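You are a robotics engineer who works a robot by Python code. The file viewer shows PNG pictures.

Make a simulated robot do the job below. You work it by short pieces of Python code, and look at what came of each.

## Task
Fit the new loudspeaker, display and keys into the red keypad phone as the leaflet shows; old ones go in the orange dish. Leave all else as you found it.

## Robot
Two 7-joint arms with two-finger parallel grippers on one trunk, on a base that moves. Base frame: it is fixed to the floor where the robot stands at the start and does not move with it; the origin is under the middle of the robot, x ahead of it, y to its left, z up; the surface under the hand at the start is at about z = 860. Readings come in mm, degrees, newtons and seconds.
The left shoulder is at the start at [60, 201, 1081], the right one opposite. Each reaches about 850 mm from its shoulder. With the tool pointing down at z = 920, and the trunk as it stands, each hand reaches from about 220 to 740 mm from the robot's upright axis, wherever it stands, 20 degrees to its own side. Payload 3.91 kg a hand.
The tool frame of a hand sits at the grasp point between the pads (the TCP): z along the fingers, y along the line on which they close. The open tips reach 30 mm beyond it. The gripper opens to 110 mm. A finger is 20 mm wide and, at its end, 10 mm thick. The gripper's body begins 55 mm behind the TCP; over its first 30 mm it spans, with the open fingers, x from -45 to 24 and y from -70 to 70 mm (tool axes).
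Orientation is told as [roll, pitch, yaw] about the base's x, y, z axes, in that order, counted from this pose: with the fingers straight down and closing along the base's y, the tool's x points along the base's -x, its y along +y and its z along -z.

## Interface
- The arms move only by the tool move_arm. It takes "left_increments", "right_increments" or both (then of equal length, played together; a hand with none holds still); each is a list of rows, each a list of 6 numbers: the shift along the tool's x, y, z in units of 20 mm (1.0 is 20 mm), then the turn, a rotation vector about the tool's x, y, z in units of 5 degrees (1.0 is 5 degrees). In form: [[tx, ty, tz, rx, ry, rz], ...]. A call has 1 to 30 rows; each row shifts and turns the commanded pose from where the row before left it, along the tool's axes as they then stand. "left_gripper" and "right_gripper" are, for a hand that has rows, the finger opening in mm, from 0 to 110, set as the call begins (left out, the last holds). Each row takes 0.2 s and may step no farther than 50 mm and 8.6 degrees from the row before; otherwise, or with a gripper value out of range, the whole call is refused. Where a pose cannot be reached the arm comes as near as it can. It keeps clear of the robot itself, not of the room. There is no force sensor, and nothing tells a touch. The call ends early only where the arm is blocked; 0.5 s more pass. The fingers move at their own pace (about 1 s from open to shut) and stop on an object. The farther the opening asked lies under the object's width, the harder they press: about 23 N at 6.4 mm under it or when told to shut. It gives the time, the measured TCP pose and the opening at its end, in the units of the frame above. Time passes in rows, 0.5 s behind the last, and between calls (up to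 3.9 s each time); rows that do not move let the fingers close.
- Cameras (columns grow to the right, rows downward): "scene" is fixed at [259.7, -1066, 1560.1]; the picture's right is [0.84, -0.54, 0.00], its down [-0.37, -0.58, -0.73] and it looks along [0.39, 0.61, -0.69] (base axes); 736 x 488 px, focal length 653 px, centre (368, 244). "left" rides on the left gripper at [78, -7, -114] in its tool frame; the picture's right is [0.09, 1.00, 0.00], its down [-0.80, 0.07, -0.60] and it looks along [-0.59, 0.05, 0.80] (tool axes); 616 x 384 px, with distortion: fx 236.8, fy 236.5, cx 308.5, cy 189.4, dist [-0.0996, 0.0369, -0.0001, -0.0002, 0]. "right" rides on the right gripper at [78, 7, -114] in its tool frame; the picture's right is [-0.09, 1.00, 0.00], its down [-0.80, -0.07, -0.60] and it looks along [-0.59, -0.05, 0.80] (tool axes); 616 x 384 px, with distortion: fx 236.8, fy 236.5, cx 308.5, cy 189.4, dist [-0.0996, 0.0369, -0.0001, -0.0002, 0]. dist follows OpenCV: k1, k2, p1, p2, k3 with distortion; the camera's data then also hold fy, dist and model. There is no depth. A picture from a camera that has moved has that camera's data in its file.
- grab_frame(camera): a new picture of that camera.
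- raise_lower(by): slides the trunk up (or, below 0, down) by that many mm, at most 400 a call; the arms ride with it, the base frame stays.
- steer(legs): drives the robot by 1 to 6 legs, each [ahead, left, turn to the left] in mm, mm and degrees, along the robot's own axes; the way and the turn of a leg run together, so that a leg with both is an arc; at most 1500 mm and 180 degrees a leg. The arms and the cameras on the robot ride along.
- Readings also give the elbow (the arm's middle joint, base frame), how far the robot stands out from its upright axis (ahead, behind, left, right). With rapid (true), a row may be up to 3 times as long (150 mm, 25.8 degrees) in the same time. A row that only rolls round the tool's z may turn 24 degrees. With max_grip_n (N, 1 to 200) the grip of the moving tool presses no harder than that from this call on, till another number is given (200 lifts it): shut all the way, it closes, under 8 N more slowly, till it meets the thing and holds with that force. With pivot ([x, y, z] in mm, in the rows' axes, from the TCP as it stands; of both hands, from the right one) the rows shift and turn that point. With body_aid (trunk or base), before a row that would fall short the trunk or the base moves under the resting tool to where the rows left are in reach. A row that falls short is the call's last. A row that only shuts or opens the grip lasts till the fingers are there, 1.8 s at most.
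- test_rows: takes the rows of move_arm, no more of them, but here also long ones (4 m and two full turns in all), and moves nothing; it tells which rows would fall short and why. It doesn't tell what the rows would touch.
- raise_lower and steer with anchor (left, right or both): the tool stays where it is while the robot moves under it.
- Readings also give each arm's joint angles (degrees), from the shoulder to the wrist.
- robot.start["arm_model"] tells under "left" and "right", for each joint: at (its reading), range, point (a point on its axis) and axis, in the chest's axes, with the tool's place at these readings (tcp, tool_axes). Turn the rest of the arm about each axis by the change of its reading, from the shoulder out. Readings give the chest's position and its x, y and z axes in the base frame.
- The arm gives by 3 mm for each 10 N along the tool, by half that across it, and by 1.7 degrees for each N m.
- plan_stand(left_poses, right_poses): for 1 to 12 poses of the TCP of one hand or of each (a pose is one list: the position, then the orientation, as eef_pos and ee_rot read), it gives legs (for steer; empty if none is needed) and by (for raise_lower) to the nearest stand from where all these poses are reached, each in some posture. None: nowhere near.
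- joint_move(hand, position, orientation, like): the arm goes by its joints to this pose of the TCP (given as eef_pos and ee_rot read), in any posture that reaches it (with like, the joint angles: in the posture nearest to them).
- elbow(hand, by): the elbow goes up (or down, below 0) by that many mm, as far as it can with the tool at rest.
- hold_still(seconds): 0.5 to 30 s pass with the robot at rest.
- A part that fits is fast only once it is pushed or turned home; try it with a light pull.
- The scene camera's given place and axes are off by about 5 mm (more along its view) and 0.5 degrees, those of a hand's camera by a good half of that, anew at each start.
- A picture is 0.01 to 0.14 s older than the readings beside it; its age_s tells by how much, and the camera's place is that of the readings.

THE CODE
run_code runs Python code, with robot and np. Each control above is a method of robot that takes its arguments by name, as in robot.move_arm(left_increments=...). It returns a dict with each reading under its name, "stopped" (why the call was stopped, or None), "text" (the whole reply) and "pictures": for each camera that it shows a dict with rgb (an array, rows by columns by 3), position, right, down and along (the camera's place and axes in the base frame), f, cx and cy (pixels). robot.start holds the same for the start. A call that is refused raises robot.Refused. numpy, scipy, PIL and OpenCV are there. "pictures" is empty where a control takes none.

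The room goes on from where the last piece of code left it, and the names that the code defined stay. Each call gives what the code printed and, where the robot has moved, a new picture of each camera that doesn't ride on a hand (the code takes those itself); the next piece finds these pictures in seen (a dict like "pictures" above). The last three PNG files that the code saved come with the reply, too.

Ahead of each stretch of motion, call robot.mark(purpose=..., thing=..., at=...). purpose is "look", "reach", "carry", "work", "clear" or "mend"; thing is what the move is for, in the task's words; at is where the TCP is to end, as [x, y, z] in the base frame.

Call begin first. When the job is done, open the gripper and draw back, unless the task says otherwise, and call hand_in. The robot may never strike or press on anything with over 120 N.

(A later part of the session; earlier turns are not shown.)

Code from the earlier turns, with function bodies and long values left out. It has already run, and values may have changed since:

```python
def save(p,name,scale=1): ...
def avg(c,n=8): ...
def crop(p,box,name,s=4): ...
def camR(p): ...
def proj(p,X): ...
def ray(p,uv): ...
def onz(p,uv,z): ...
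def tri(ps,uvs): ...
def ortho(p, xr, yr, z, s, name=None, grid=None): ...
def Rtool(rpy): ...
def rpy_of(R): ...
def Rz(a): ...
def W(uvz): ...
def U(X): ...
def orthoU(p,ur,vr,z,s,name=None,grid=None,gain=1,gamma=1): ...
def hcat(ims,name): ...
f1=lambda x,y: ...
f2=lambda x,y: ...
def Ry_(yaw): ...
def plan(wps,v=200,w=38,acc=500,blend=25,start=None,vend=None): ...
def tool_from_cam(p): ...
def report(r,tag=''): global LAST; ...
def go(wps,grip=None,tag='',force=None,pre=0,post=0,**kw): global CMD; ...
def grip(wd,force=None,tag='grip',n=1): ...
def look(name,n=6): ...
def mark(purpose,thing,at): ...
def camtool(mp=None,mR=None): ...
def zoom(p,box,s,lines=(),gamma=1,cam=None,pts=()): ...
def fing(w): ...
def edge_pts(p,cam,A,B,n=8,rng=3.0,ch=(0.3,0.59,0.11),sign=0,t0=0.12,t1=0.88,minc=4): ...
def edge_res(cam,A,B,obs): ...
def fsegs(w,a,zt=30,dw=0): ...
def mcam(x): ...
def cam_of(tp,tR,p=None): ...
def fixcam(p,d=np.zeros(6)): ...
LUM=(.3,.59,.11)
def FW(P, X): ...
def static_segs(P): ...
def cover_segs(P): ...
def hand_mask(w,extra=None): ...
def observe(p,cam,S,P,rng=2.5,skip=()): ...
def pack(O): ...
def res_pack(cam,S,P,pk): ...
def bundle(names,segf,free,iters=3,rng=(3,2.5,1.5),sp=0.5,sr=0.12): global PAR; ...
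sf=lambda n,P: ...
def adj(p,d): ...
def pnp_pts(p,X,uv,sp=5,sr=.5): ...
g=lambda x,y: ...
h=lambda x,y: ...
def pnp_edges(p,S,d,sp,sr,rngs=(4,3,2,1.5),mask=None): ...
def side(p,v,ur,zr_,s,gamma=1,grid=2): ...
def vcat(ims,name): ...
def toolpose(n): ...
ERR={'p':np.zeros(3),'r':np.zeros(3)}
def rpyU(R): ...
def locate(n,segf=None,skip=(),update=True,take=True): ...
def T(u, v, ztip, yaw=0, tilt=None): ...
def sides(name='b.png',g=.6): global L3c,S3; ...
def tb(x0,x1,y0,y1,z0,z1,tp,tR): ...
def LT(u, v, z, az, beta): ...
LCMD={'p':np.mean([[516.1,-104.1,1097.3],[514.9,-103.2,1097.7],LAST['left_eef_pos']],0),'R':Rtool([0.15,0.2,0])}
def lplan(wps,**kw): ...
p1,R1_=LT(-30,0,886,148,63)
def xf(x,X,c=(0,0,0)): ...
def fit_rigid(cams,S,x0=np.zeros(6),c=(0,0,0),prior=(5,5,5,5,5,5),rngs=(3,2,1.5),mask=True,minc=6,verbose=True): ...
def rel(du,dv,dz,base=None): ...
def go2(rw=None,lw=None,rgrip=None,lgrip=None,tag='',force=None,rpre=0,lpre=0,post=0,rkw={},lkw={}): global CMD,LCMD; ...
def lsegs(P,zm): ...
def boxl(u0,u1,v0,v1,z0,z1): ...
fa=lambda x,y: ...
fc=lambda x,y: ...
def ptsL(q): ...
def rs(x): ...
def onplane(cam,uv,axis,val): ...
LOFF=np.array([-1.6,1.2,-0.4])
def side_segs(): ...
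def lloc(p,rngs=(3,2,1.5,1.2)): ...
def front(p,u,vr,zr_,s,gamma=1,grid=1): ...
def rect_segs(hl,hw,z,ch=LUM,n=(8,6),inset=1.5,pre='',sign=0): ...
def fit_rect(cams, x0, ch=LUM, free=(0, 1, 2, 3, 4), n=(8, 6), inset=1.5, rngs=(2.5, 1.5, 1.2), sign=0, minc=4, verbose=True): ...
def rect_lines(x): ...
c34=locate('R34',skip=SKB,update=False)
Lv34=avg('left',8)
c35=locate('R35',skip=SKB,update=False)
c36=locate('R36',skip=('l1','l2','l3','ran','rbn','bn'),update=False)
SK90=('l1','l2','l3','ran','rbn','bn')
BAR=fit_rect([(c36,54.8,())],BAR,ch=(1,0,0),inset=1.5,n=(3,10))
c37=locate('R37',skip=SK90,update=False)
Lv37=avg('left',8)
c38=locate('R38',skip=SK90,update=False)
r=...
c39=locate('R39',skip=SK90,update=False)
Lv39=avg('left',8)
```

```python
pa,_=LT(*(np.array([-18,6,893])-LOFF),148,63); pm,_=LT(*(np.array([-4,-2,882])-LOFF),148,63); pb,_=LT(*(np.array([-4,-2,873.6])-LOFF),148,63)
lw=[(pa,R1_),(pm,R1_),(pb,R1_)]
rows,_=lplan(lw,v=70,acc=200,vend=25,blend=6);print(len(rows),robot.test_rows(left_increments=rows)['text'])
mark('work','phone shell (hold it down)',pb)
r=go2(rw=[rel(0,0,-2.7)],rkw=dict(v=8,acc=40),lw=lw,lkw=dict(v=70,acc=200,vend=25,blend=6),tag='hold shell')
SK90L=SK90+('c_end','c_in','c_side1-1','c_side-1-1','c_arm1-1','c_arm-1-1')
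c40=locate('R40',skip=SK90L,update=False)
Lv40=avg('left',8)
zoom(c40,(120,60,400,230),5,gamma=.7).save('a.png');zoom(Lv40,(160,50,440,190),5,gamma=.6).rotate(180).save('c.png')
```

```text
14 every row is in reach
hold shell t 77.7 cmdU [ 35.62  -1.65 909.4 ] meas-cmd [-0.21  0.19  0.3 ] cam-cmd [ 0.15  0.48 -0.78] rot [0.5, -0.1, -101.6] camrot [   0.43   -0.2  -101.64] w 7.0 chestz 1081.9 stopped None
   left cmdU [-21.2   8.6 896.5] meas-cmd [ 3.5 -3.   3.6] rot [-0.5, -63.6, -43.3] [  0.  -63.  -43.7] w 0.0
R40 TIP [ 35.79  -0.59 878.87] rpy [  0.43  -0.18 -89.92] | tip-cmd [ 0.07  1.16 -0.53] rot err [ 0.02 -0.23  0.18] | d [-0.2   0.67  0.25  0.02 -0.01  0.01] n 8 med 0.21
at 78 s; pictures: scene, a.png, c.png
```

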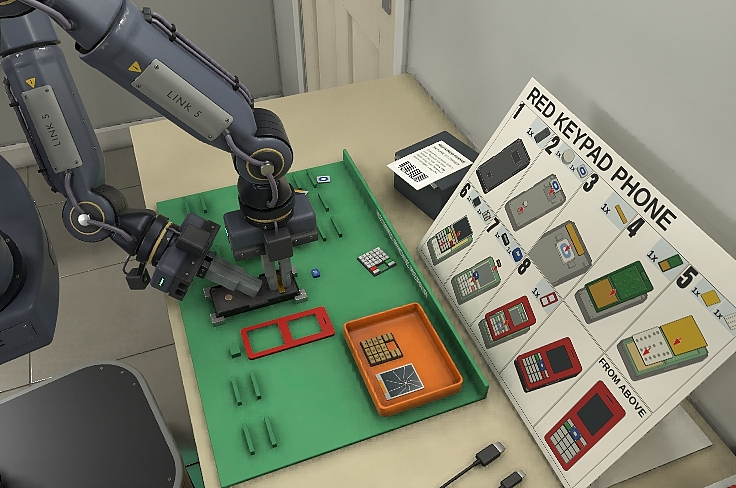

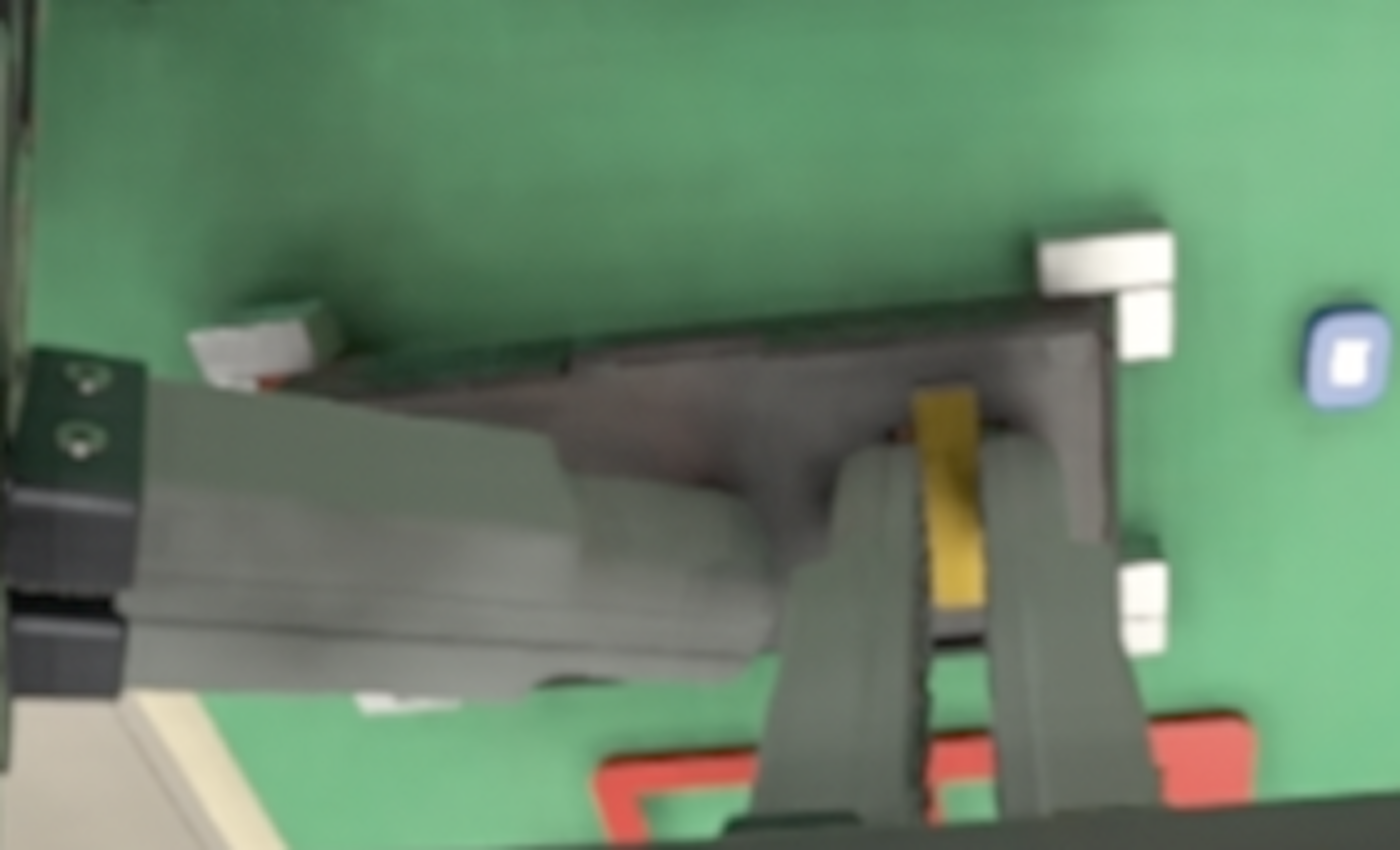

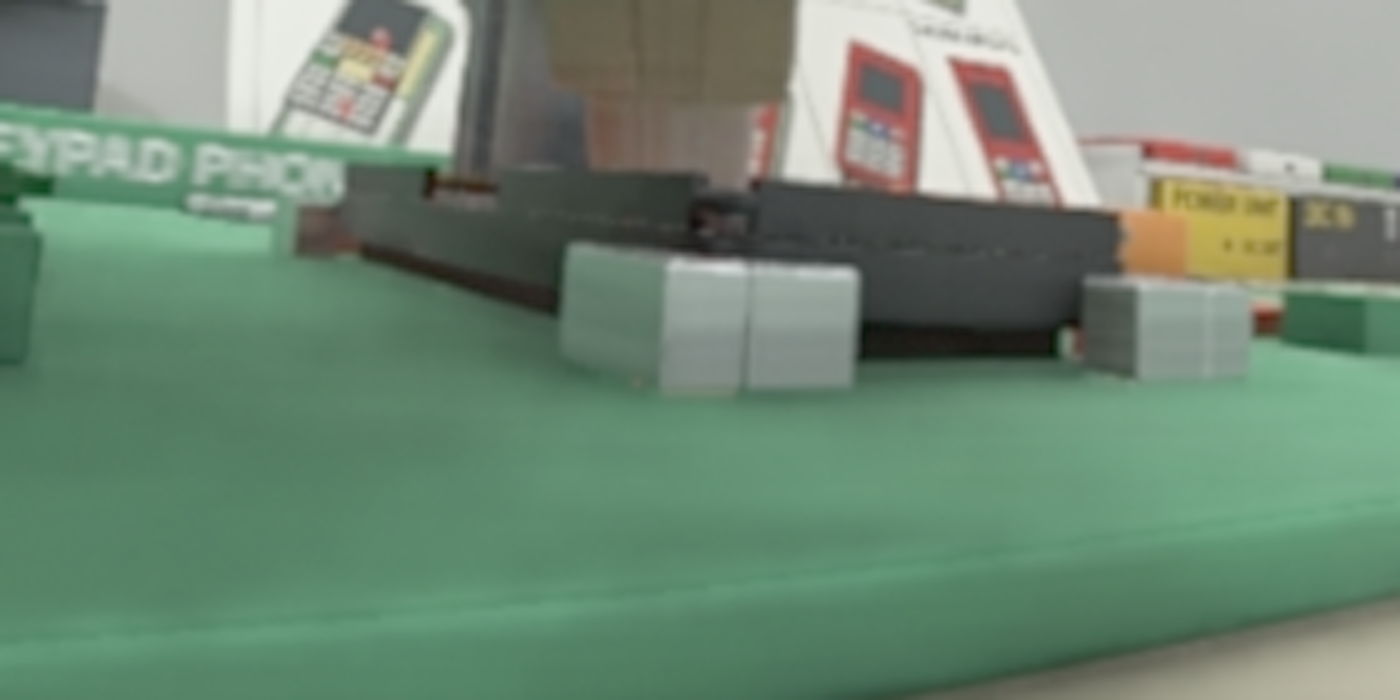

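```python
mark('work','speaker clamp bar',W([36.2,-0.2,916]))
r=go2(rw=[rel(0,0,5.5)],rgrip=0,force=16,rpre=2,rkw=dict(v=8,acc=40),tag='pull')
c41=locate('R41',skip=SK90+('c_end','c_in','c_side-1-1','c_arm-1-1'),update=False)
Lv41=avg('left',8)
hcat([zoom(c40,(255,95,375,215),7,gamma=.7),zoom(c41,(255,95,375,215),7,gamma=.7)],'a.png');zoom(Lv41,(240,100,400,180),9,gamma=.6).rotate(180).save('c.png')
```

```text
pull t 79.3 cmdU [ 35.62  -1.65 914.9 ] meas-cmd [-0.02  0.74  1.6 ] cam-cmd [-0.01  0.89 -0.48] rot [0.3, -0.1, -101.6] camrot [   0.35   -0.27 -101.49] w 0.0 chestz 1081.8 stopped None
   left cmdU [-21.2   8.6 896.5] meas-cmd [ 3.6 -3.   3.6] rot [-0.5, -63.6, -43.3] [  0.  -63.  -43.7] w 0.0
R41 TIP [ 35.9   -0.45 885.53] rpy [  0.38  -0.25 -89.79] | tip-cmd [0.18 1.3  0.63] rot err [-0.05 -0.18  0.31] | d [ 0.09  0.43  1.1   0.01 -0.03 -0.01] n 16 med 0.12
at 79 s; pictures: scene, a.png, c.png
```

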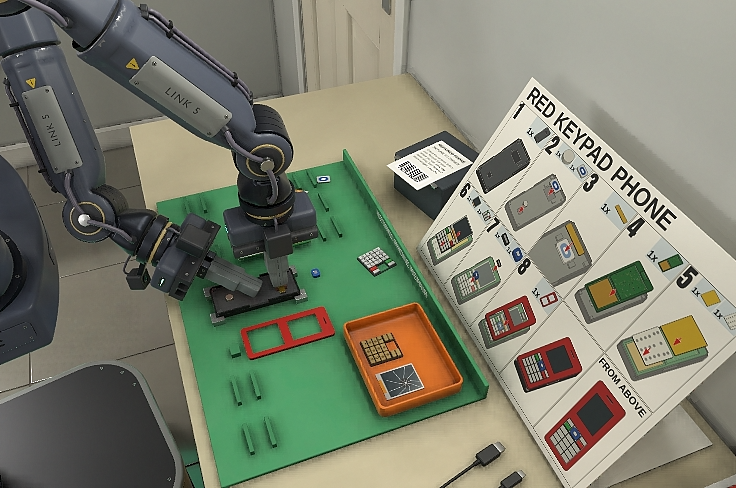

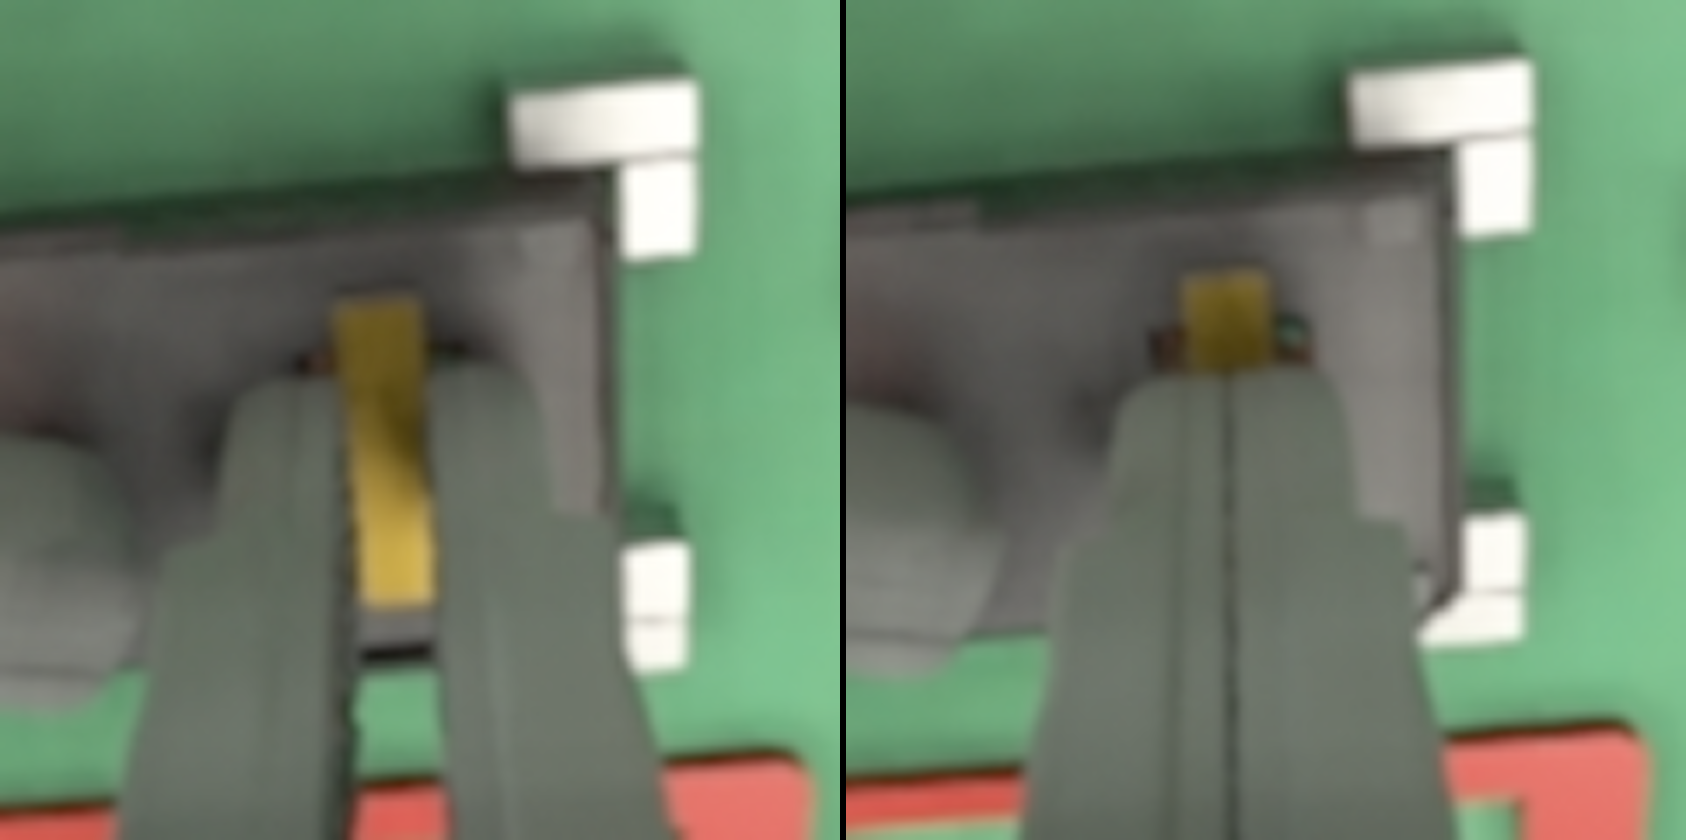

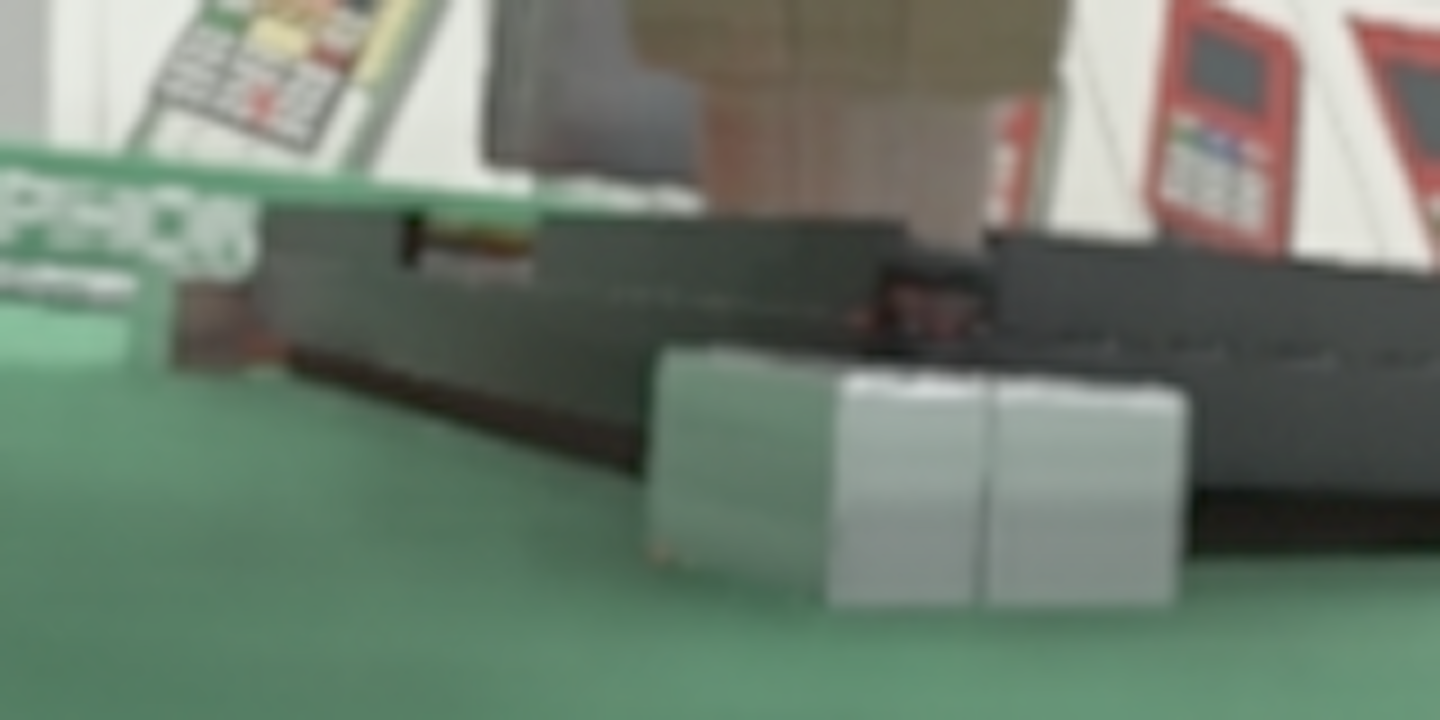

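```python
Lv41=avg('left',24)
LS41=lloc(Lv41)
print(U(LS41['position']))
vcat([side(LS41,17,(20,55),(872,888),40,.55,grid=1),front(LS41,32.3,(-5,30),(872,888),40,.55)],'a.png')
zoom(Lv41,(325,130,370,165),28,gamma=.55).rotate(180).save('b.png')
zoom(Lv34,(315,118,375,140),26,gamma=.7).rotate(180).save('c.png')
```

```text
[-1.14 -0.69 -1.26  0.08 -1.02  0.35] 45 0.12
[-139.82033292   75.5518195   876.61380852]
at 79 s; pictures: a.png, b.png, c.png
```

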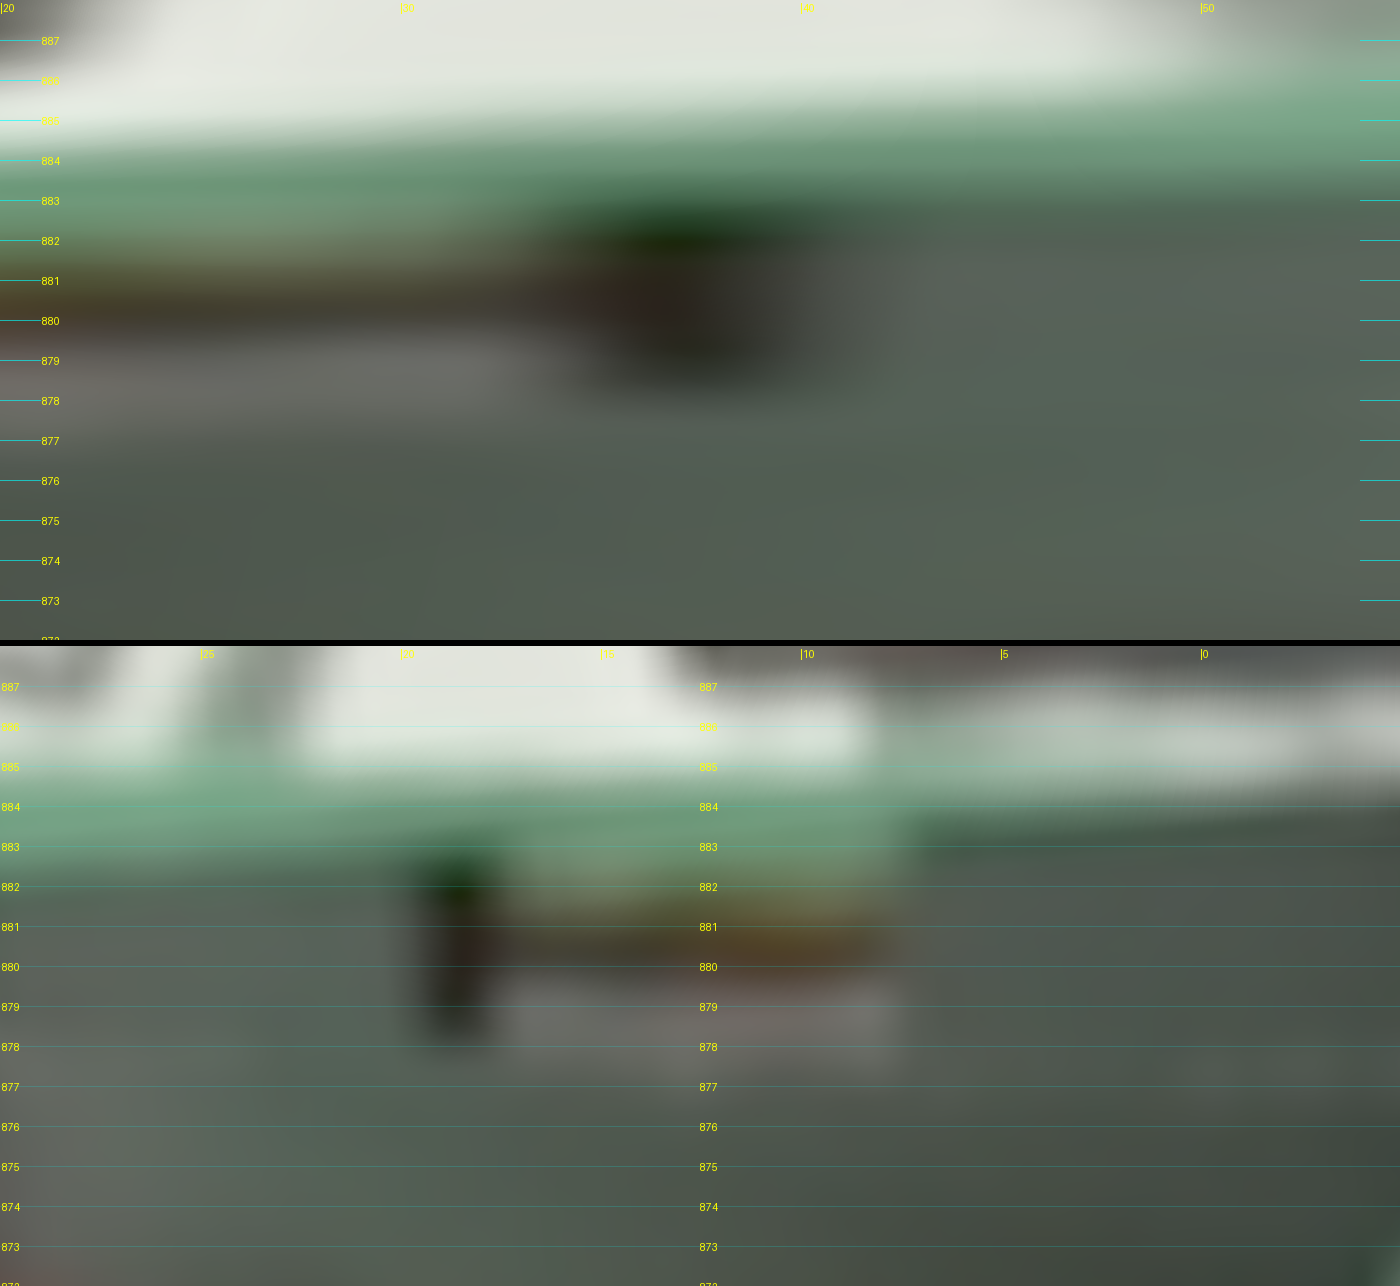

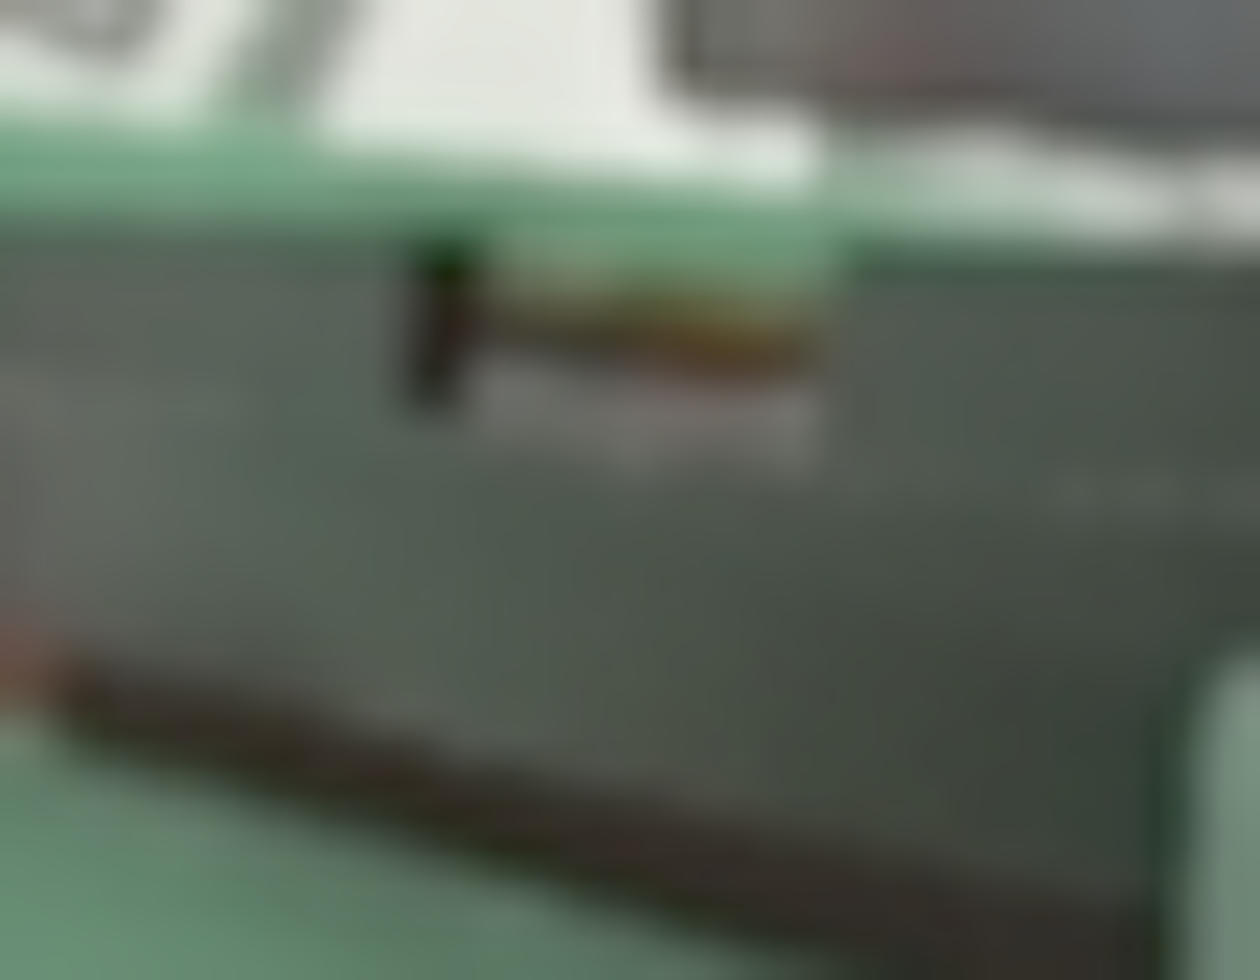

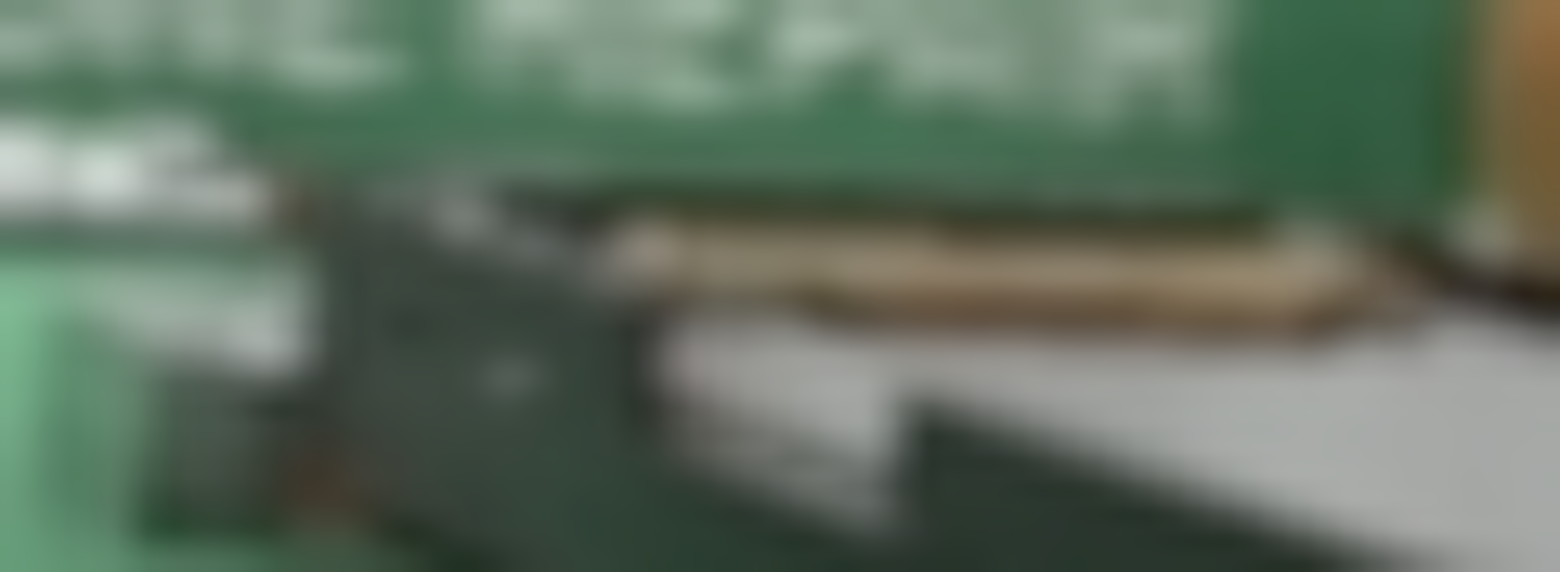

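```python
mark('mend','speaker clamp bar',W([36.2,-0.2,910.2]))
r=go2(rw=[rel(0.1,0,-6.3)],rgrip=12,force=7,rpre=2,rkw=dict(v=12,acc=40,vend=20),tag='down')
SK90L=SK90+('c_end','c_in','c_side-1-1','c_arm-1-1')
c42=locate('R42',skip=SK90L,update=False)
r=go2(rw=[],rgrip=0,force=7,tag='close')
c43=locate('R43',skip=SK90L,update=False)
hcat([zoom(c42,(255,95,375,215),7,gamma=.7),zoom(c43,(255,95,375,215),7,gamma=.7)],'a.png')
```

```text
down t 81.1 cmdU [ 35.72  -1.65 908.6 ] meas-cmd [-0.08  0.54  1.1 ] cam-cmd [-0.25  1.66  0.52] rot [0.3, 0.0, -101.6] camrot [   0.31   -0.19 -101.52] w 12.0 chestz 1081.8 stopped None
   left cmdU [-21.2   8.6 896.5] meas-cmd [ 3.7 -3.   3.6] rot [-0.5, -63.6, -43.3] [  0.  -63.  -43.7] w 0.0
R42 TIP [ 36.17  -0.49 880.17] rpy [  0.31  -0.18 -89.7 ] | tip-cmd [0.35 1.26 1.57] rot err [ 0.02 -0.11  0.4 ] | d [ 0.55 -0.41  1.05  0.    0.    0.1 ] n 14 med 0.08
close t 81.9 cmdU [ 35.72  -1.65 908.6 ] meas-cmd [0.23 0.51 1.1 ] cam-cmd [-0.11  0.07  1.22] rot [0.0, -0.3, -101.6] camrot [  -0.01   -0.52 -101.61] w 7.2 chestz 1081.7 stopped None
   left cmdU [-21.2   8.6 896.5] meas-cmd [ 3.7 -3.   3.5] rot [-0.5, -63.6, -43.2] [  0.  -63.  -43.7] w 0.0
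R43 TIP [ 36.19  -0.69 880.07] rpy [ -0.01  -0.5  -89.8 ] | tip-cmd [0.37 1.06 1.47] rot err [-0.3   0.21  0.3 ] | d [ 0.6   1.15  0.25  0.02 -0.    0.11] n 14 med 0.12
at 82 s; pictures: scene, a.png
```

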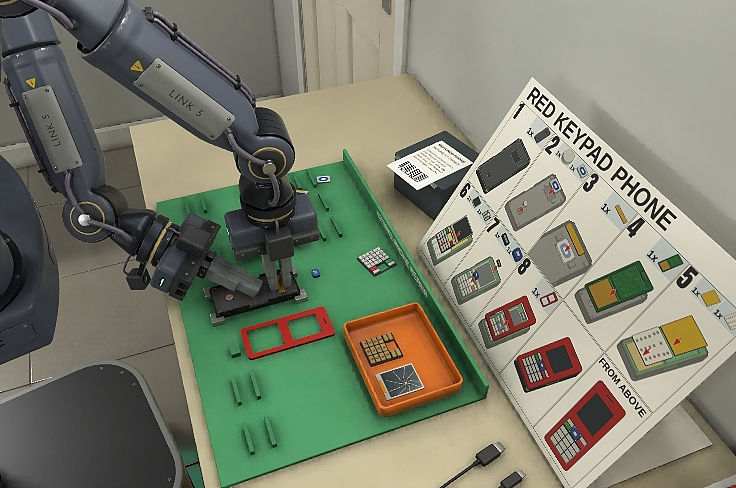

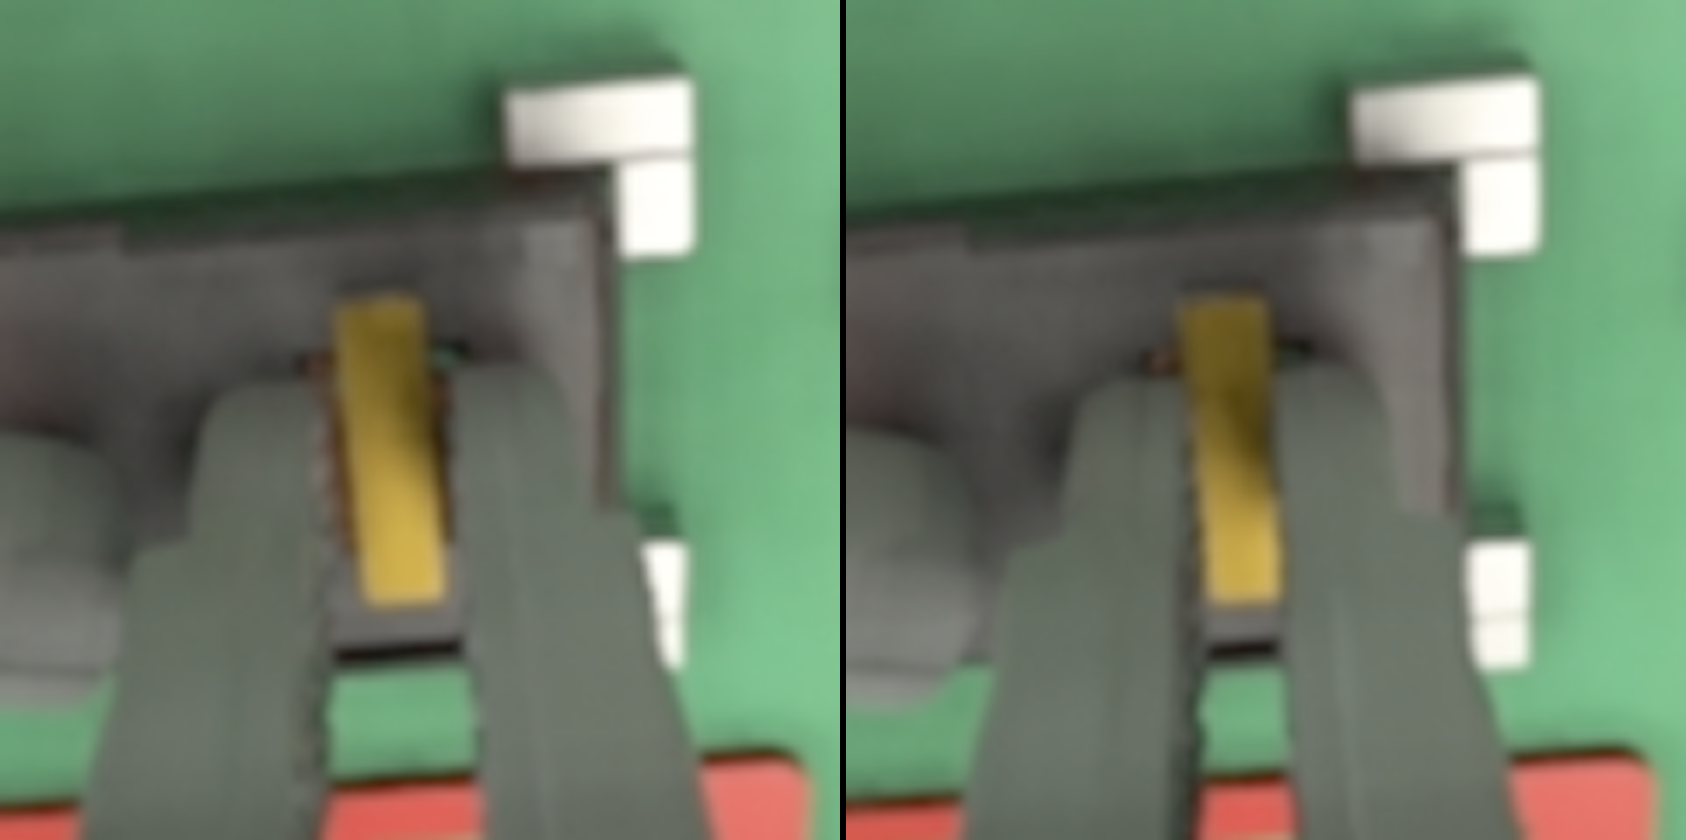

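```python
mark('work','speaker clamp bar',W([36.2,-0.2,915]))
r=go2(rw=[rel(0,0,5.5)],rkw=dict(v=30,acc=200),tag='pull')
c44=locate('R44',skip=SK90L,update=False)
Lv44=avg('left',8)
hcat([zoom(c43,(255,95,375,215),7,gamma=.7),zoom(c44,(255,95,375,215),7,gamma=.7)],'a.png');zoom(Lv44,(240,100,400,180),9,gamma=.6).rotate(180).save('c.png')
```

```text
pull t 82.6 cmdU [ 35.72  -1.65 914.1 ] meas-cmd [-0.03  1.27 -0.1 ] cam-cmd [-1.22  0.68 -0.76] rot [0.0, -0.3, -101.6] camrot [   0.02   -0.54 -101.55] w 0.4 chestz 1081.7 stopped None
   left cmdU [-21.2   8.6 896.5] meas-cmd [ 3.6 -3.   3.6] rot [-0.5, -63.6, -43.3] [  0.  -63.  -43.7] w 0.0
R44 TIP [ 35.57  -0.28 884.4 ] rpy [  0.04  -0.52 -89.8 ] | tip-cmd [-0.25  1.47  0.3 ] rot err [-0.32  0.16  0.3 ] | d [ 1.06  0.96  1.06  0.03 -0.02  0.03] n 16 med 0.1
at 83 s; pictures: scene, a.png, c.png
```

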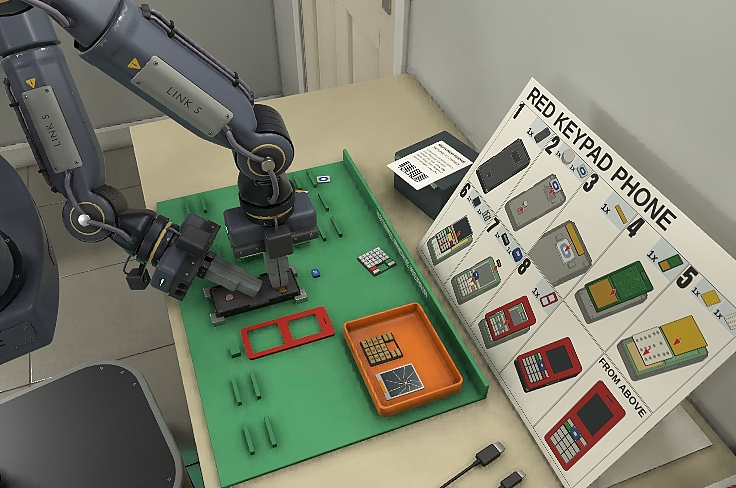

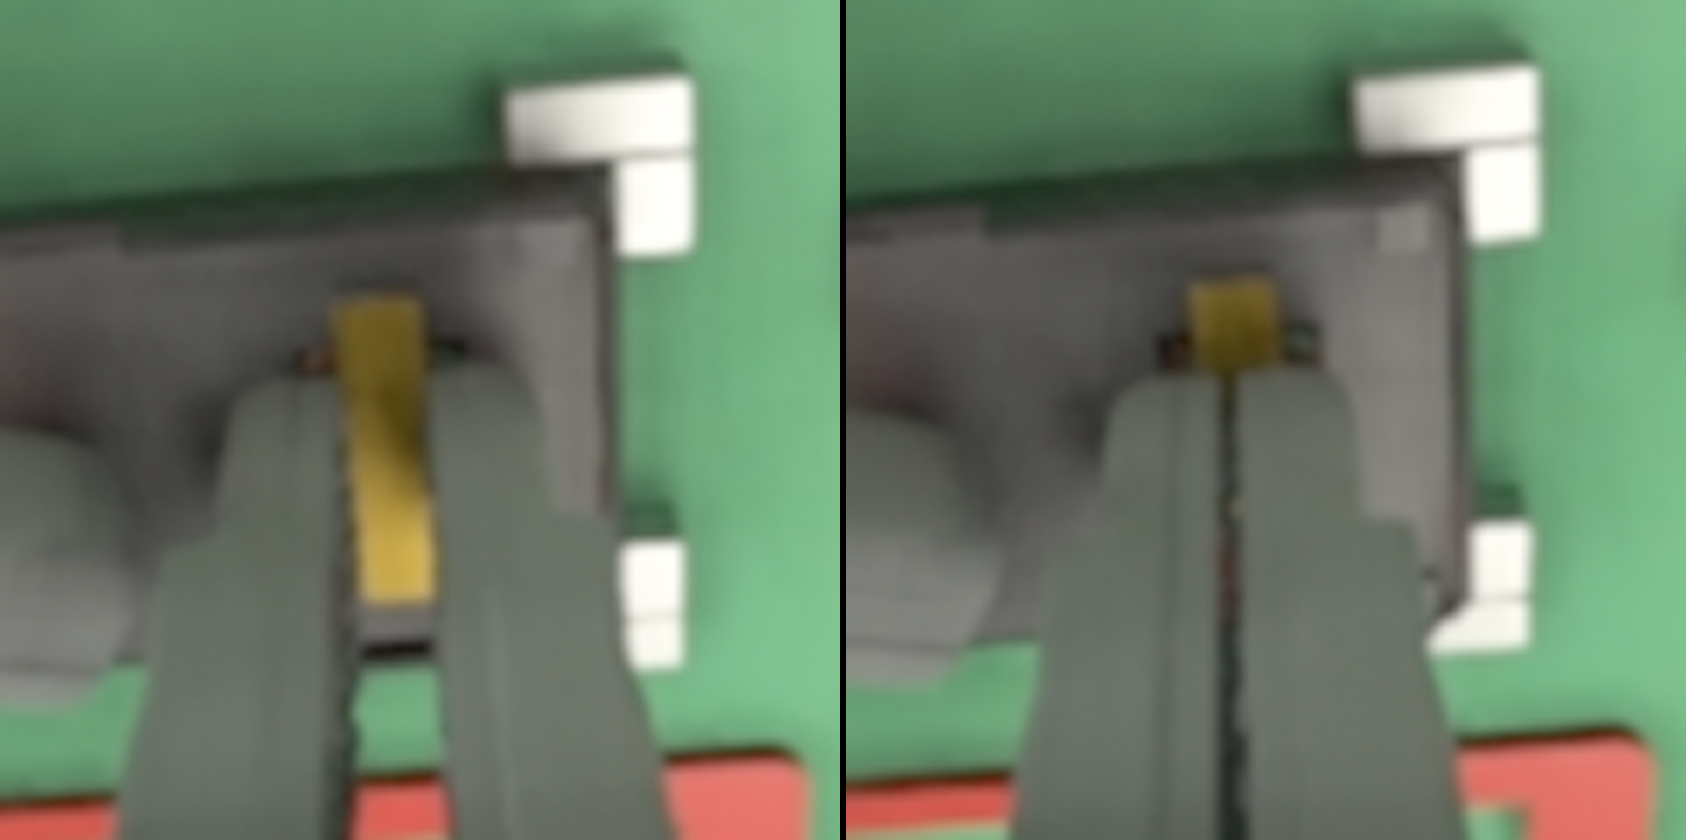

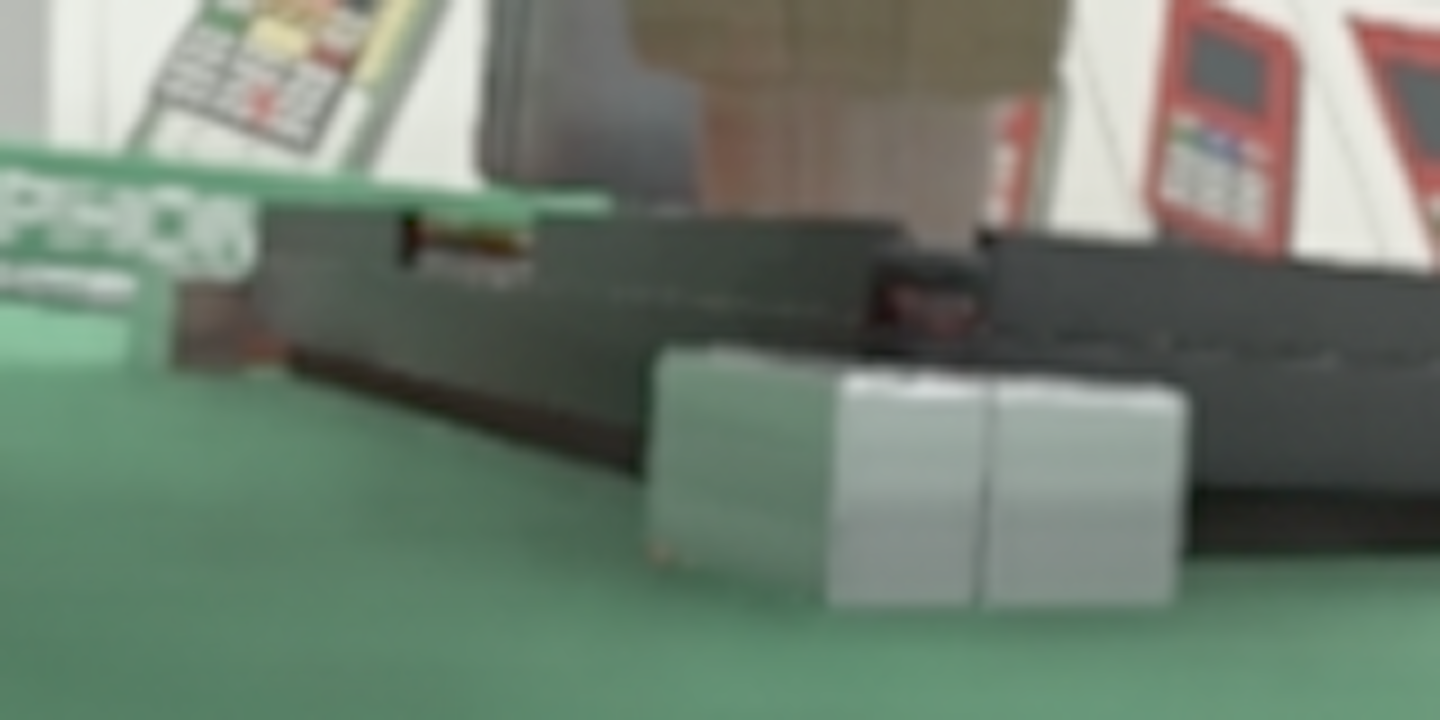

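```python
ERR['p']=np.array([0.2,1.3,0.65]);ERR['r']=np.array([0.0,0.05,0.2])
TL=[18,0,0]
wp=[T(36.2,-7.0,887.5,yaw=-90,tilt=TL),T(36.2,-7.0,881.3,yaw=-90,tilt=TL)]
rows,_=plan(wp,v=40,w=25,acc=120,vend=20,blend=2);print(len(rows),robot.test_rows(right_increments=rows)['text'])
mark('mend','speaker clamp bar',wp[-1][0])
r=go2(rw=wp,rgrip=12,force=7,rkw=dict(v=40,w=25,acc=120,vend=20,blend=2),lw=[rel(0,0,-1.2,LCMD)],lkw=dict(v=3,acc=10),tag='corner down')
c45=locate('R45',skip=SK90L,update=False)
Lv45=avg('left',8)
zoom(c45,(200,60,420,230),6,gamma=.7).save('a.png');zoom(Lv45,(240,100,400,180),9,gamma=.6).rotate(180).save('c.png')
```

```text
10 every row is in reach
corner down t 84.9 cmdU [ 35.94 -17.57 909.18] meas-cmd [0.62 1.65 0.02] cam-cmd [-0.07  0.93 -0.45] rot [-0.2, 18.0, -102.1] camrot [  -0.17   17.83 -102.06] w 11.6 chestz 1081.8 stopped None
   left cmdU [-21.2   8.6 895.3] meas-cmd [ 3.5 -3.1  4.5] rot [-0.3, -64.0, -43.3] [  0.  -63.  -43.7] w 0.0
R45 TIP [ 36.36  -7.07 880.75] rpy [ -0.14  17.86 -90.26] | tip-cmd [0.36 1.23 0.1 ] rot err [-0.14  0.18 -0.02] | d [ 0.51  0.37  0.58  0.03 -0.03  0.08] n 9 med 0.17
at 85 s; pictures: scene, a.png, c.png
```

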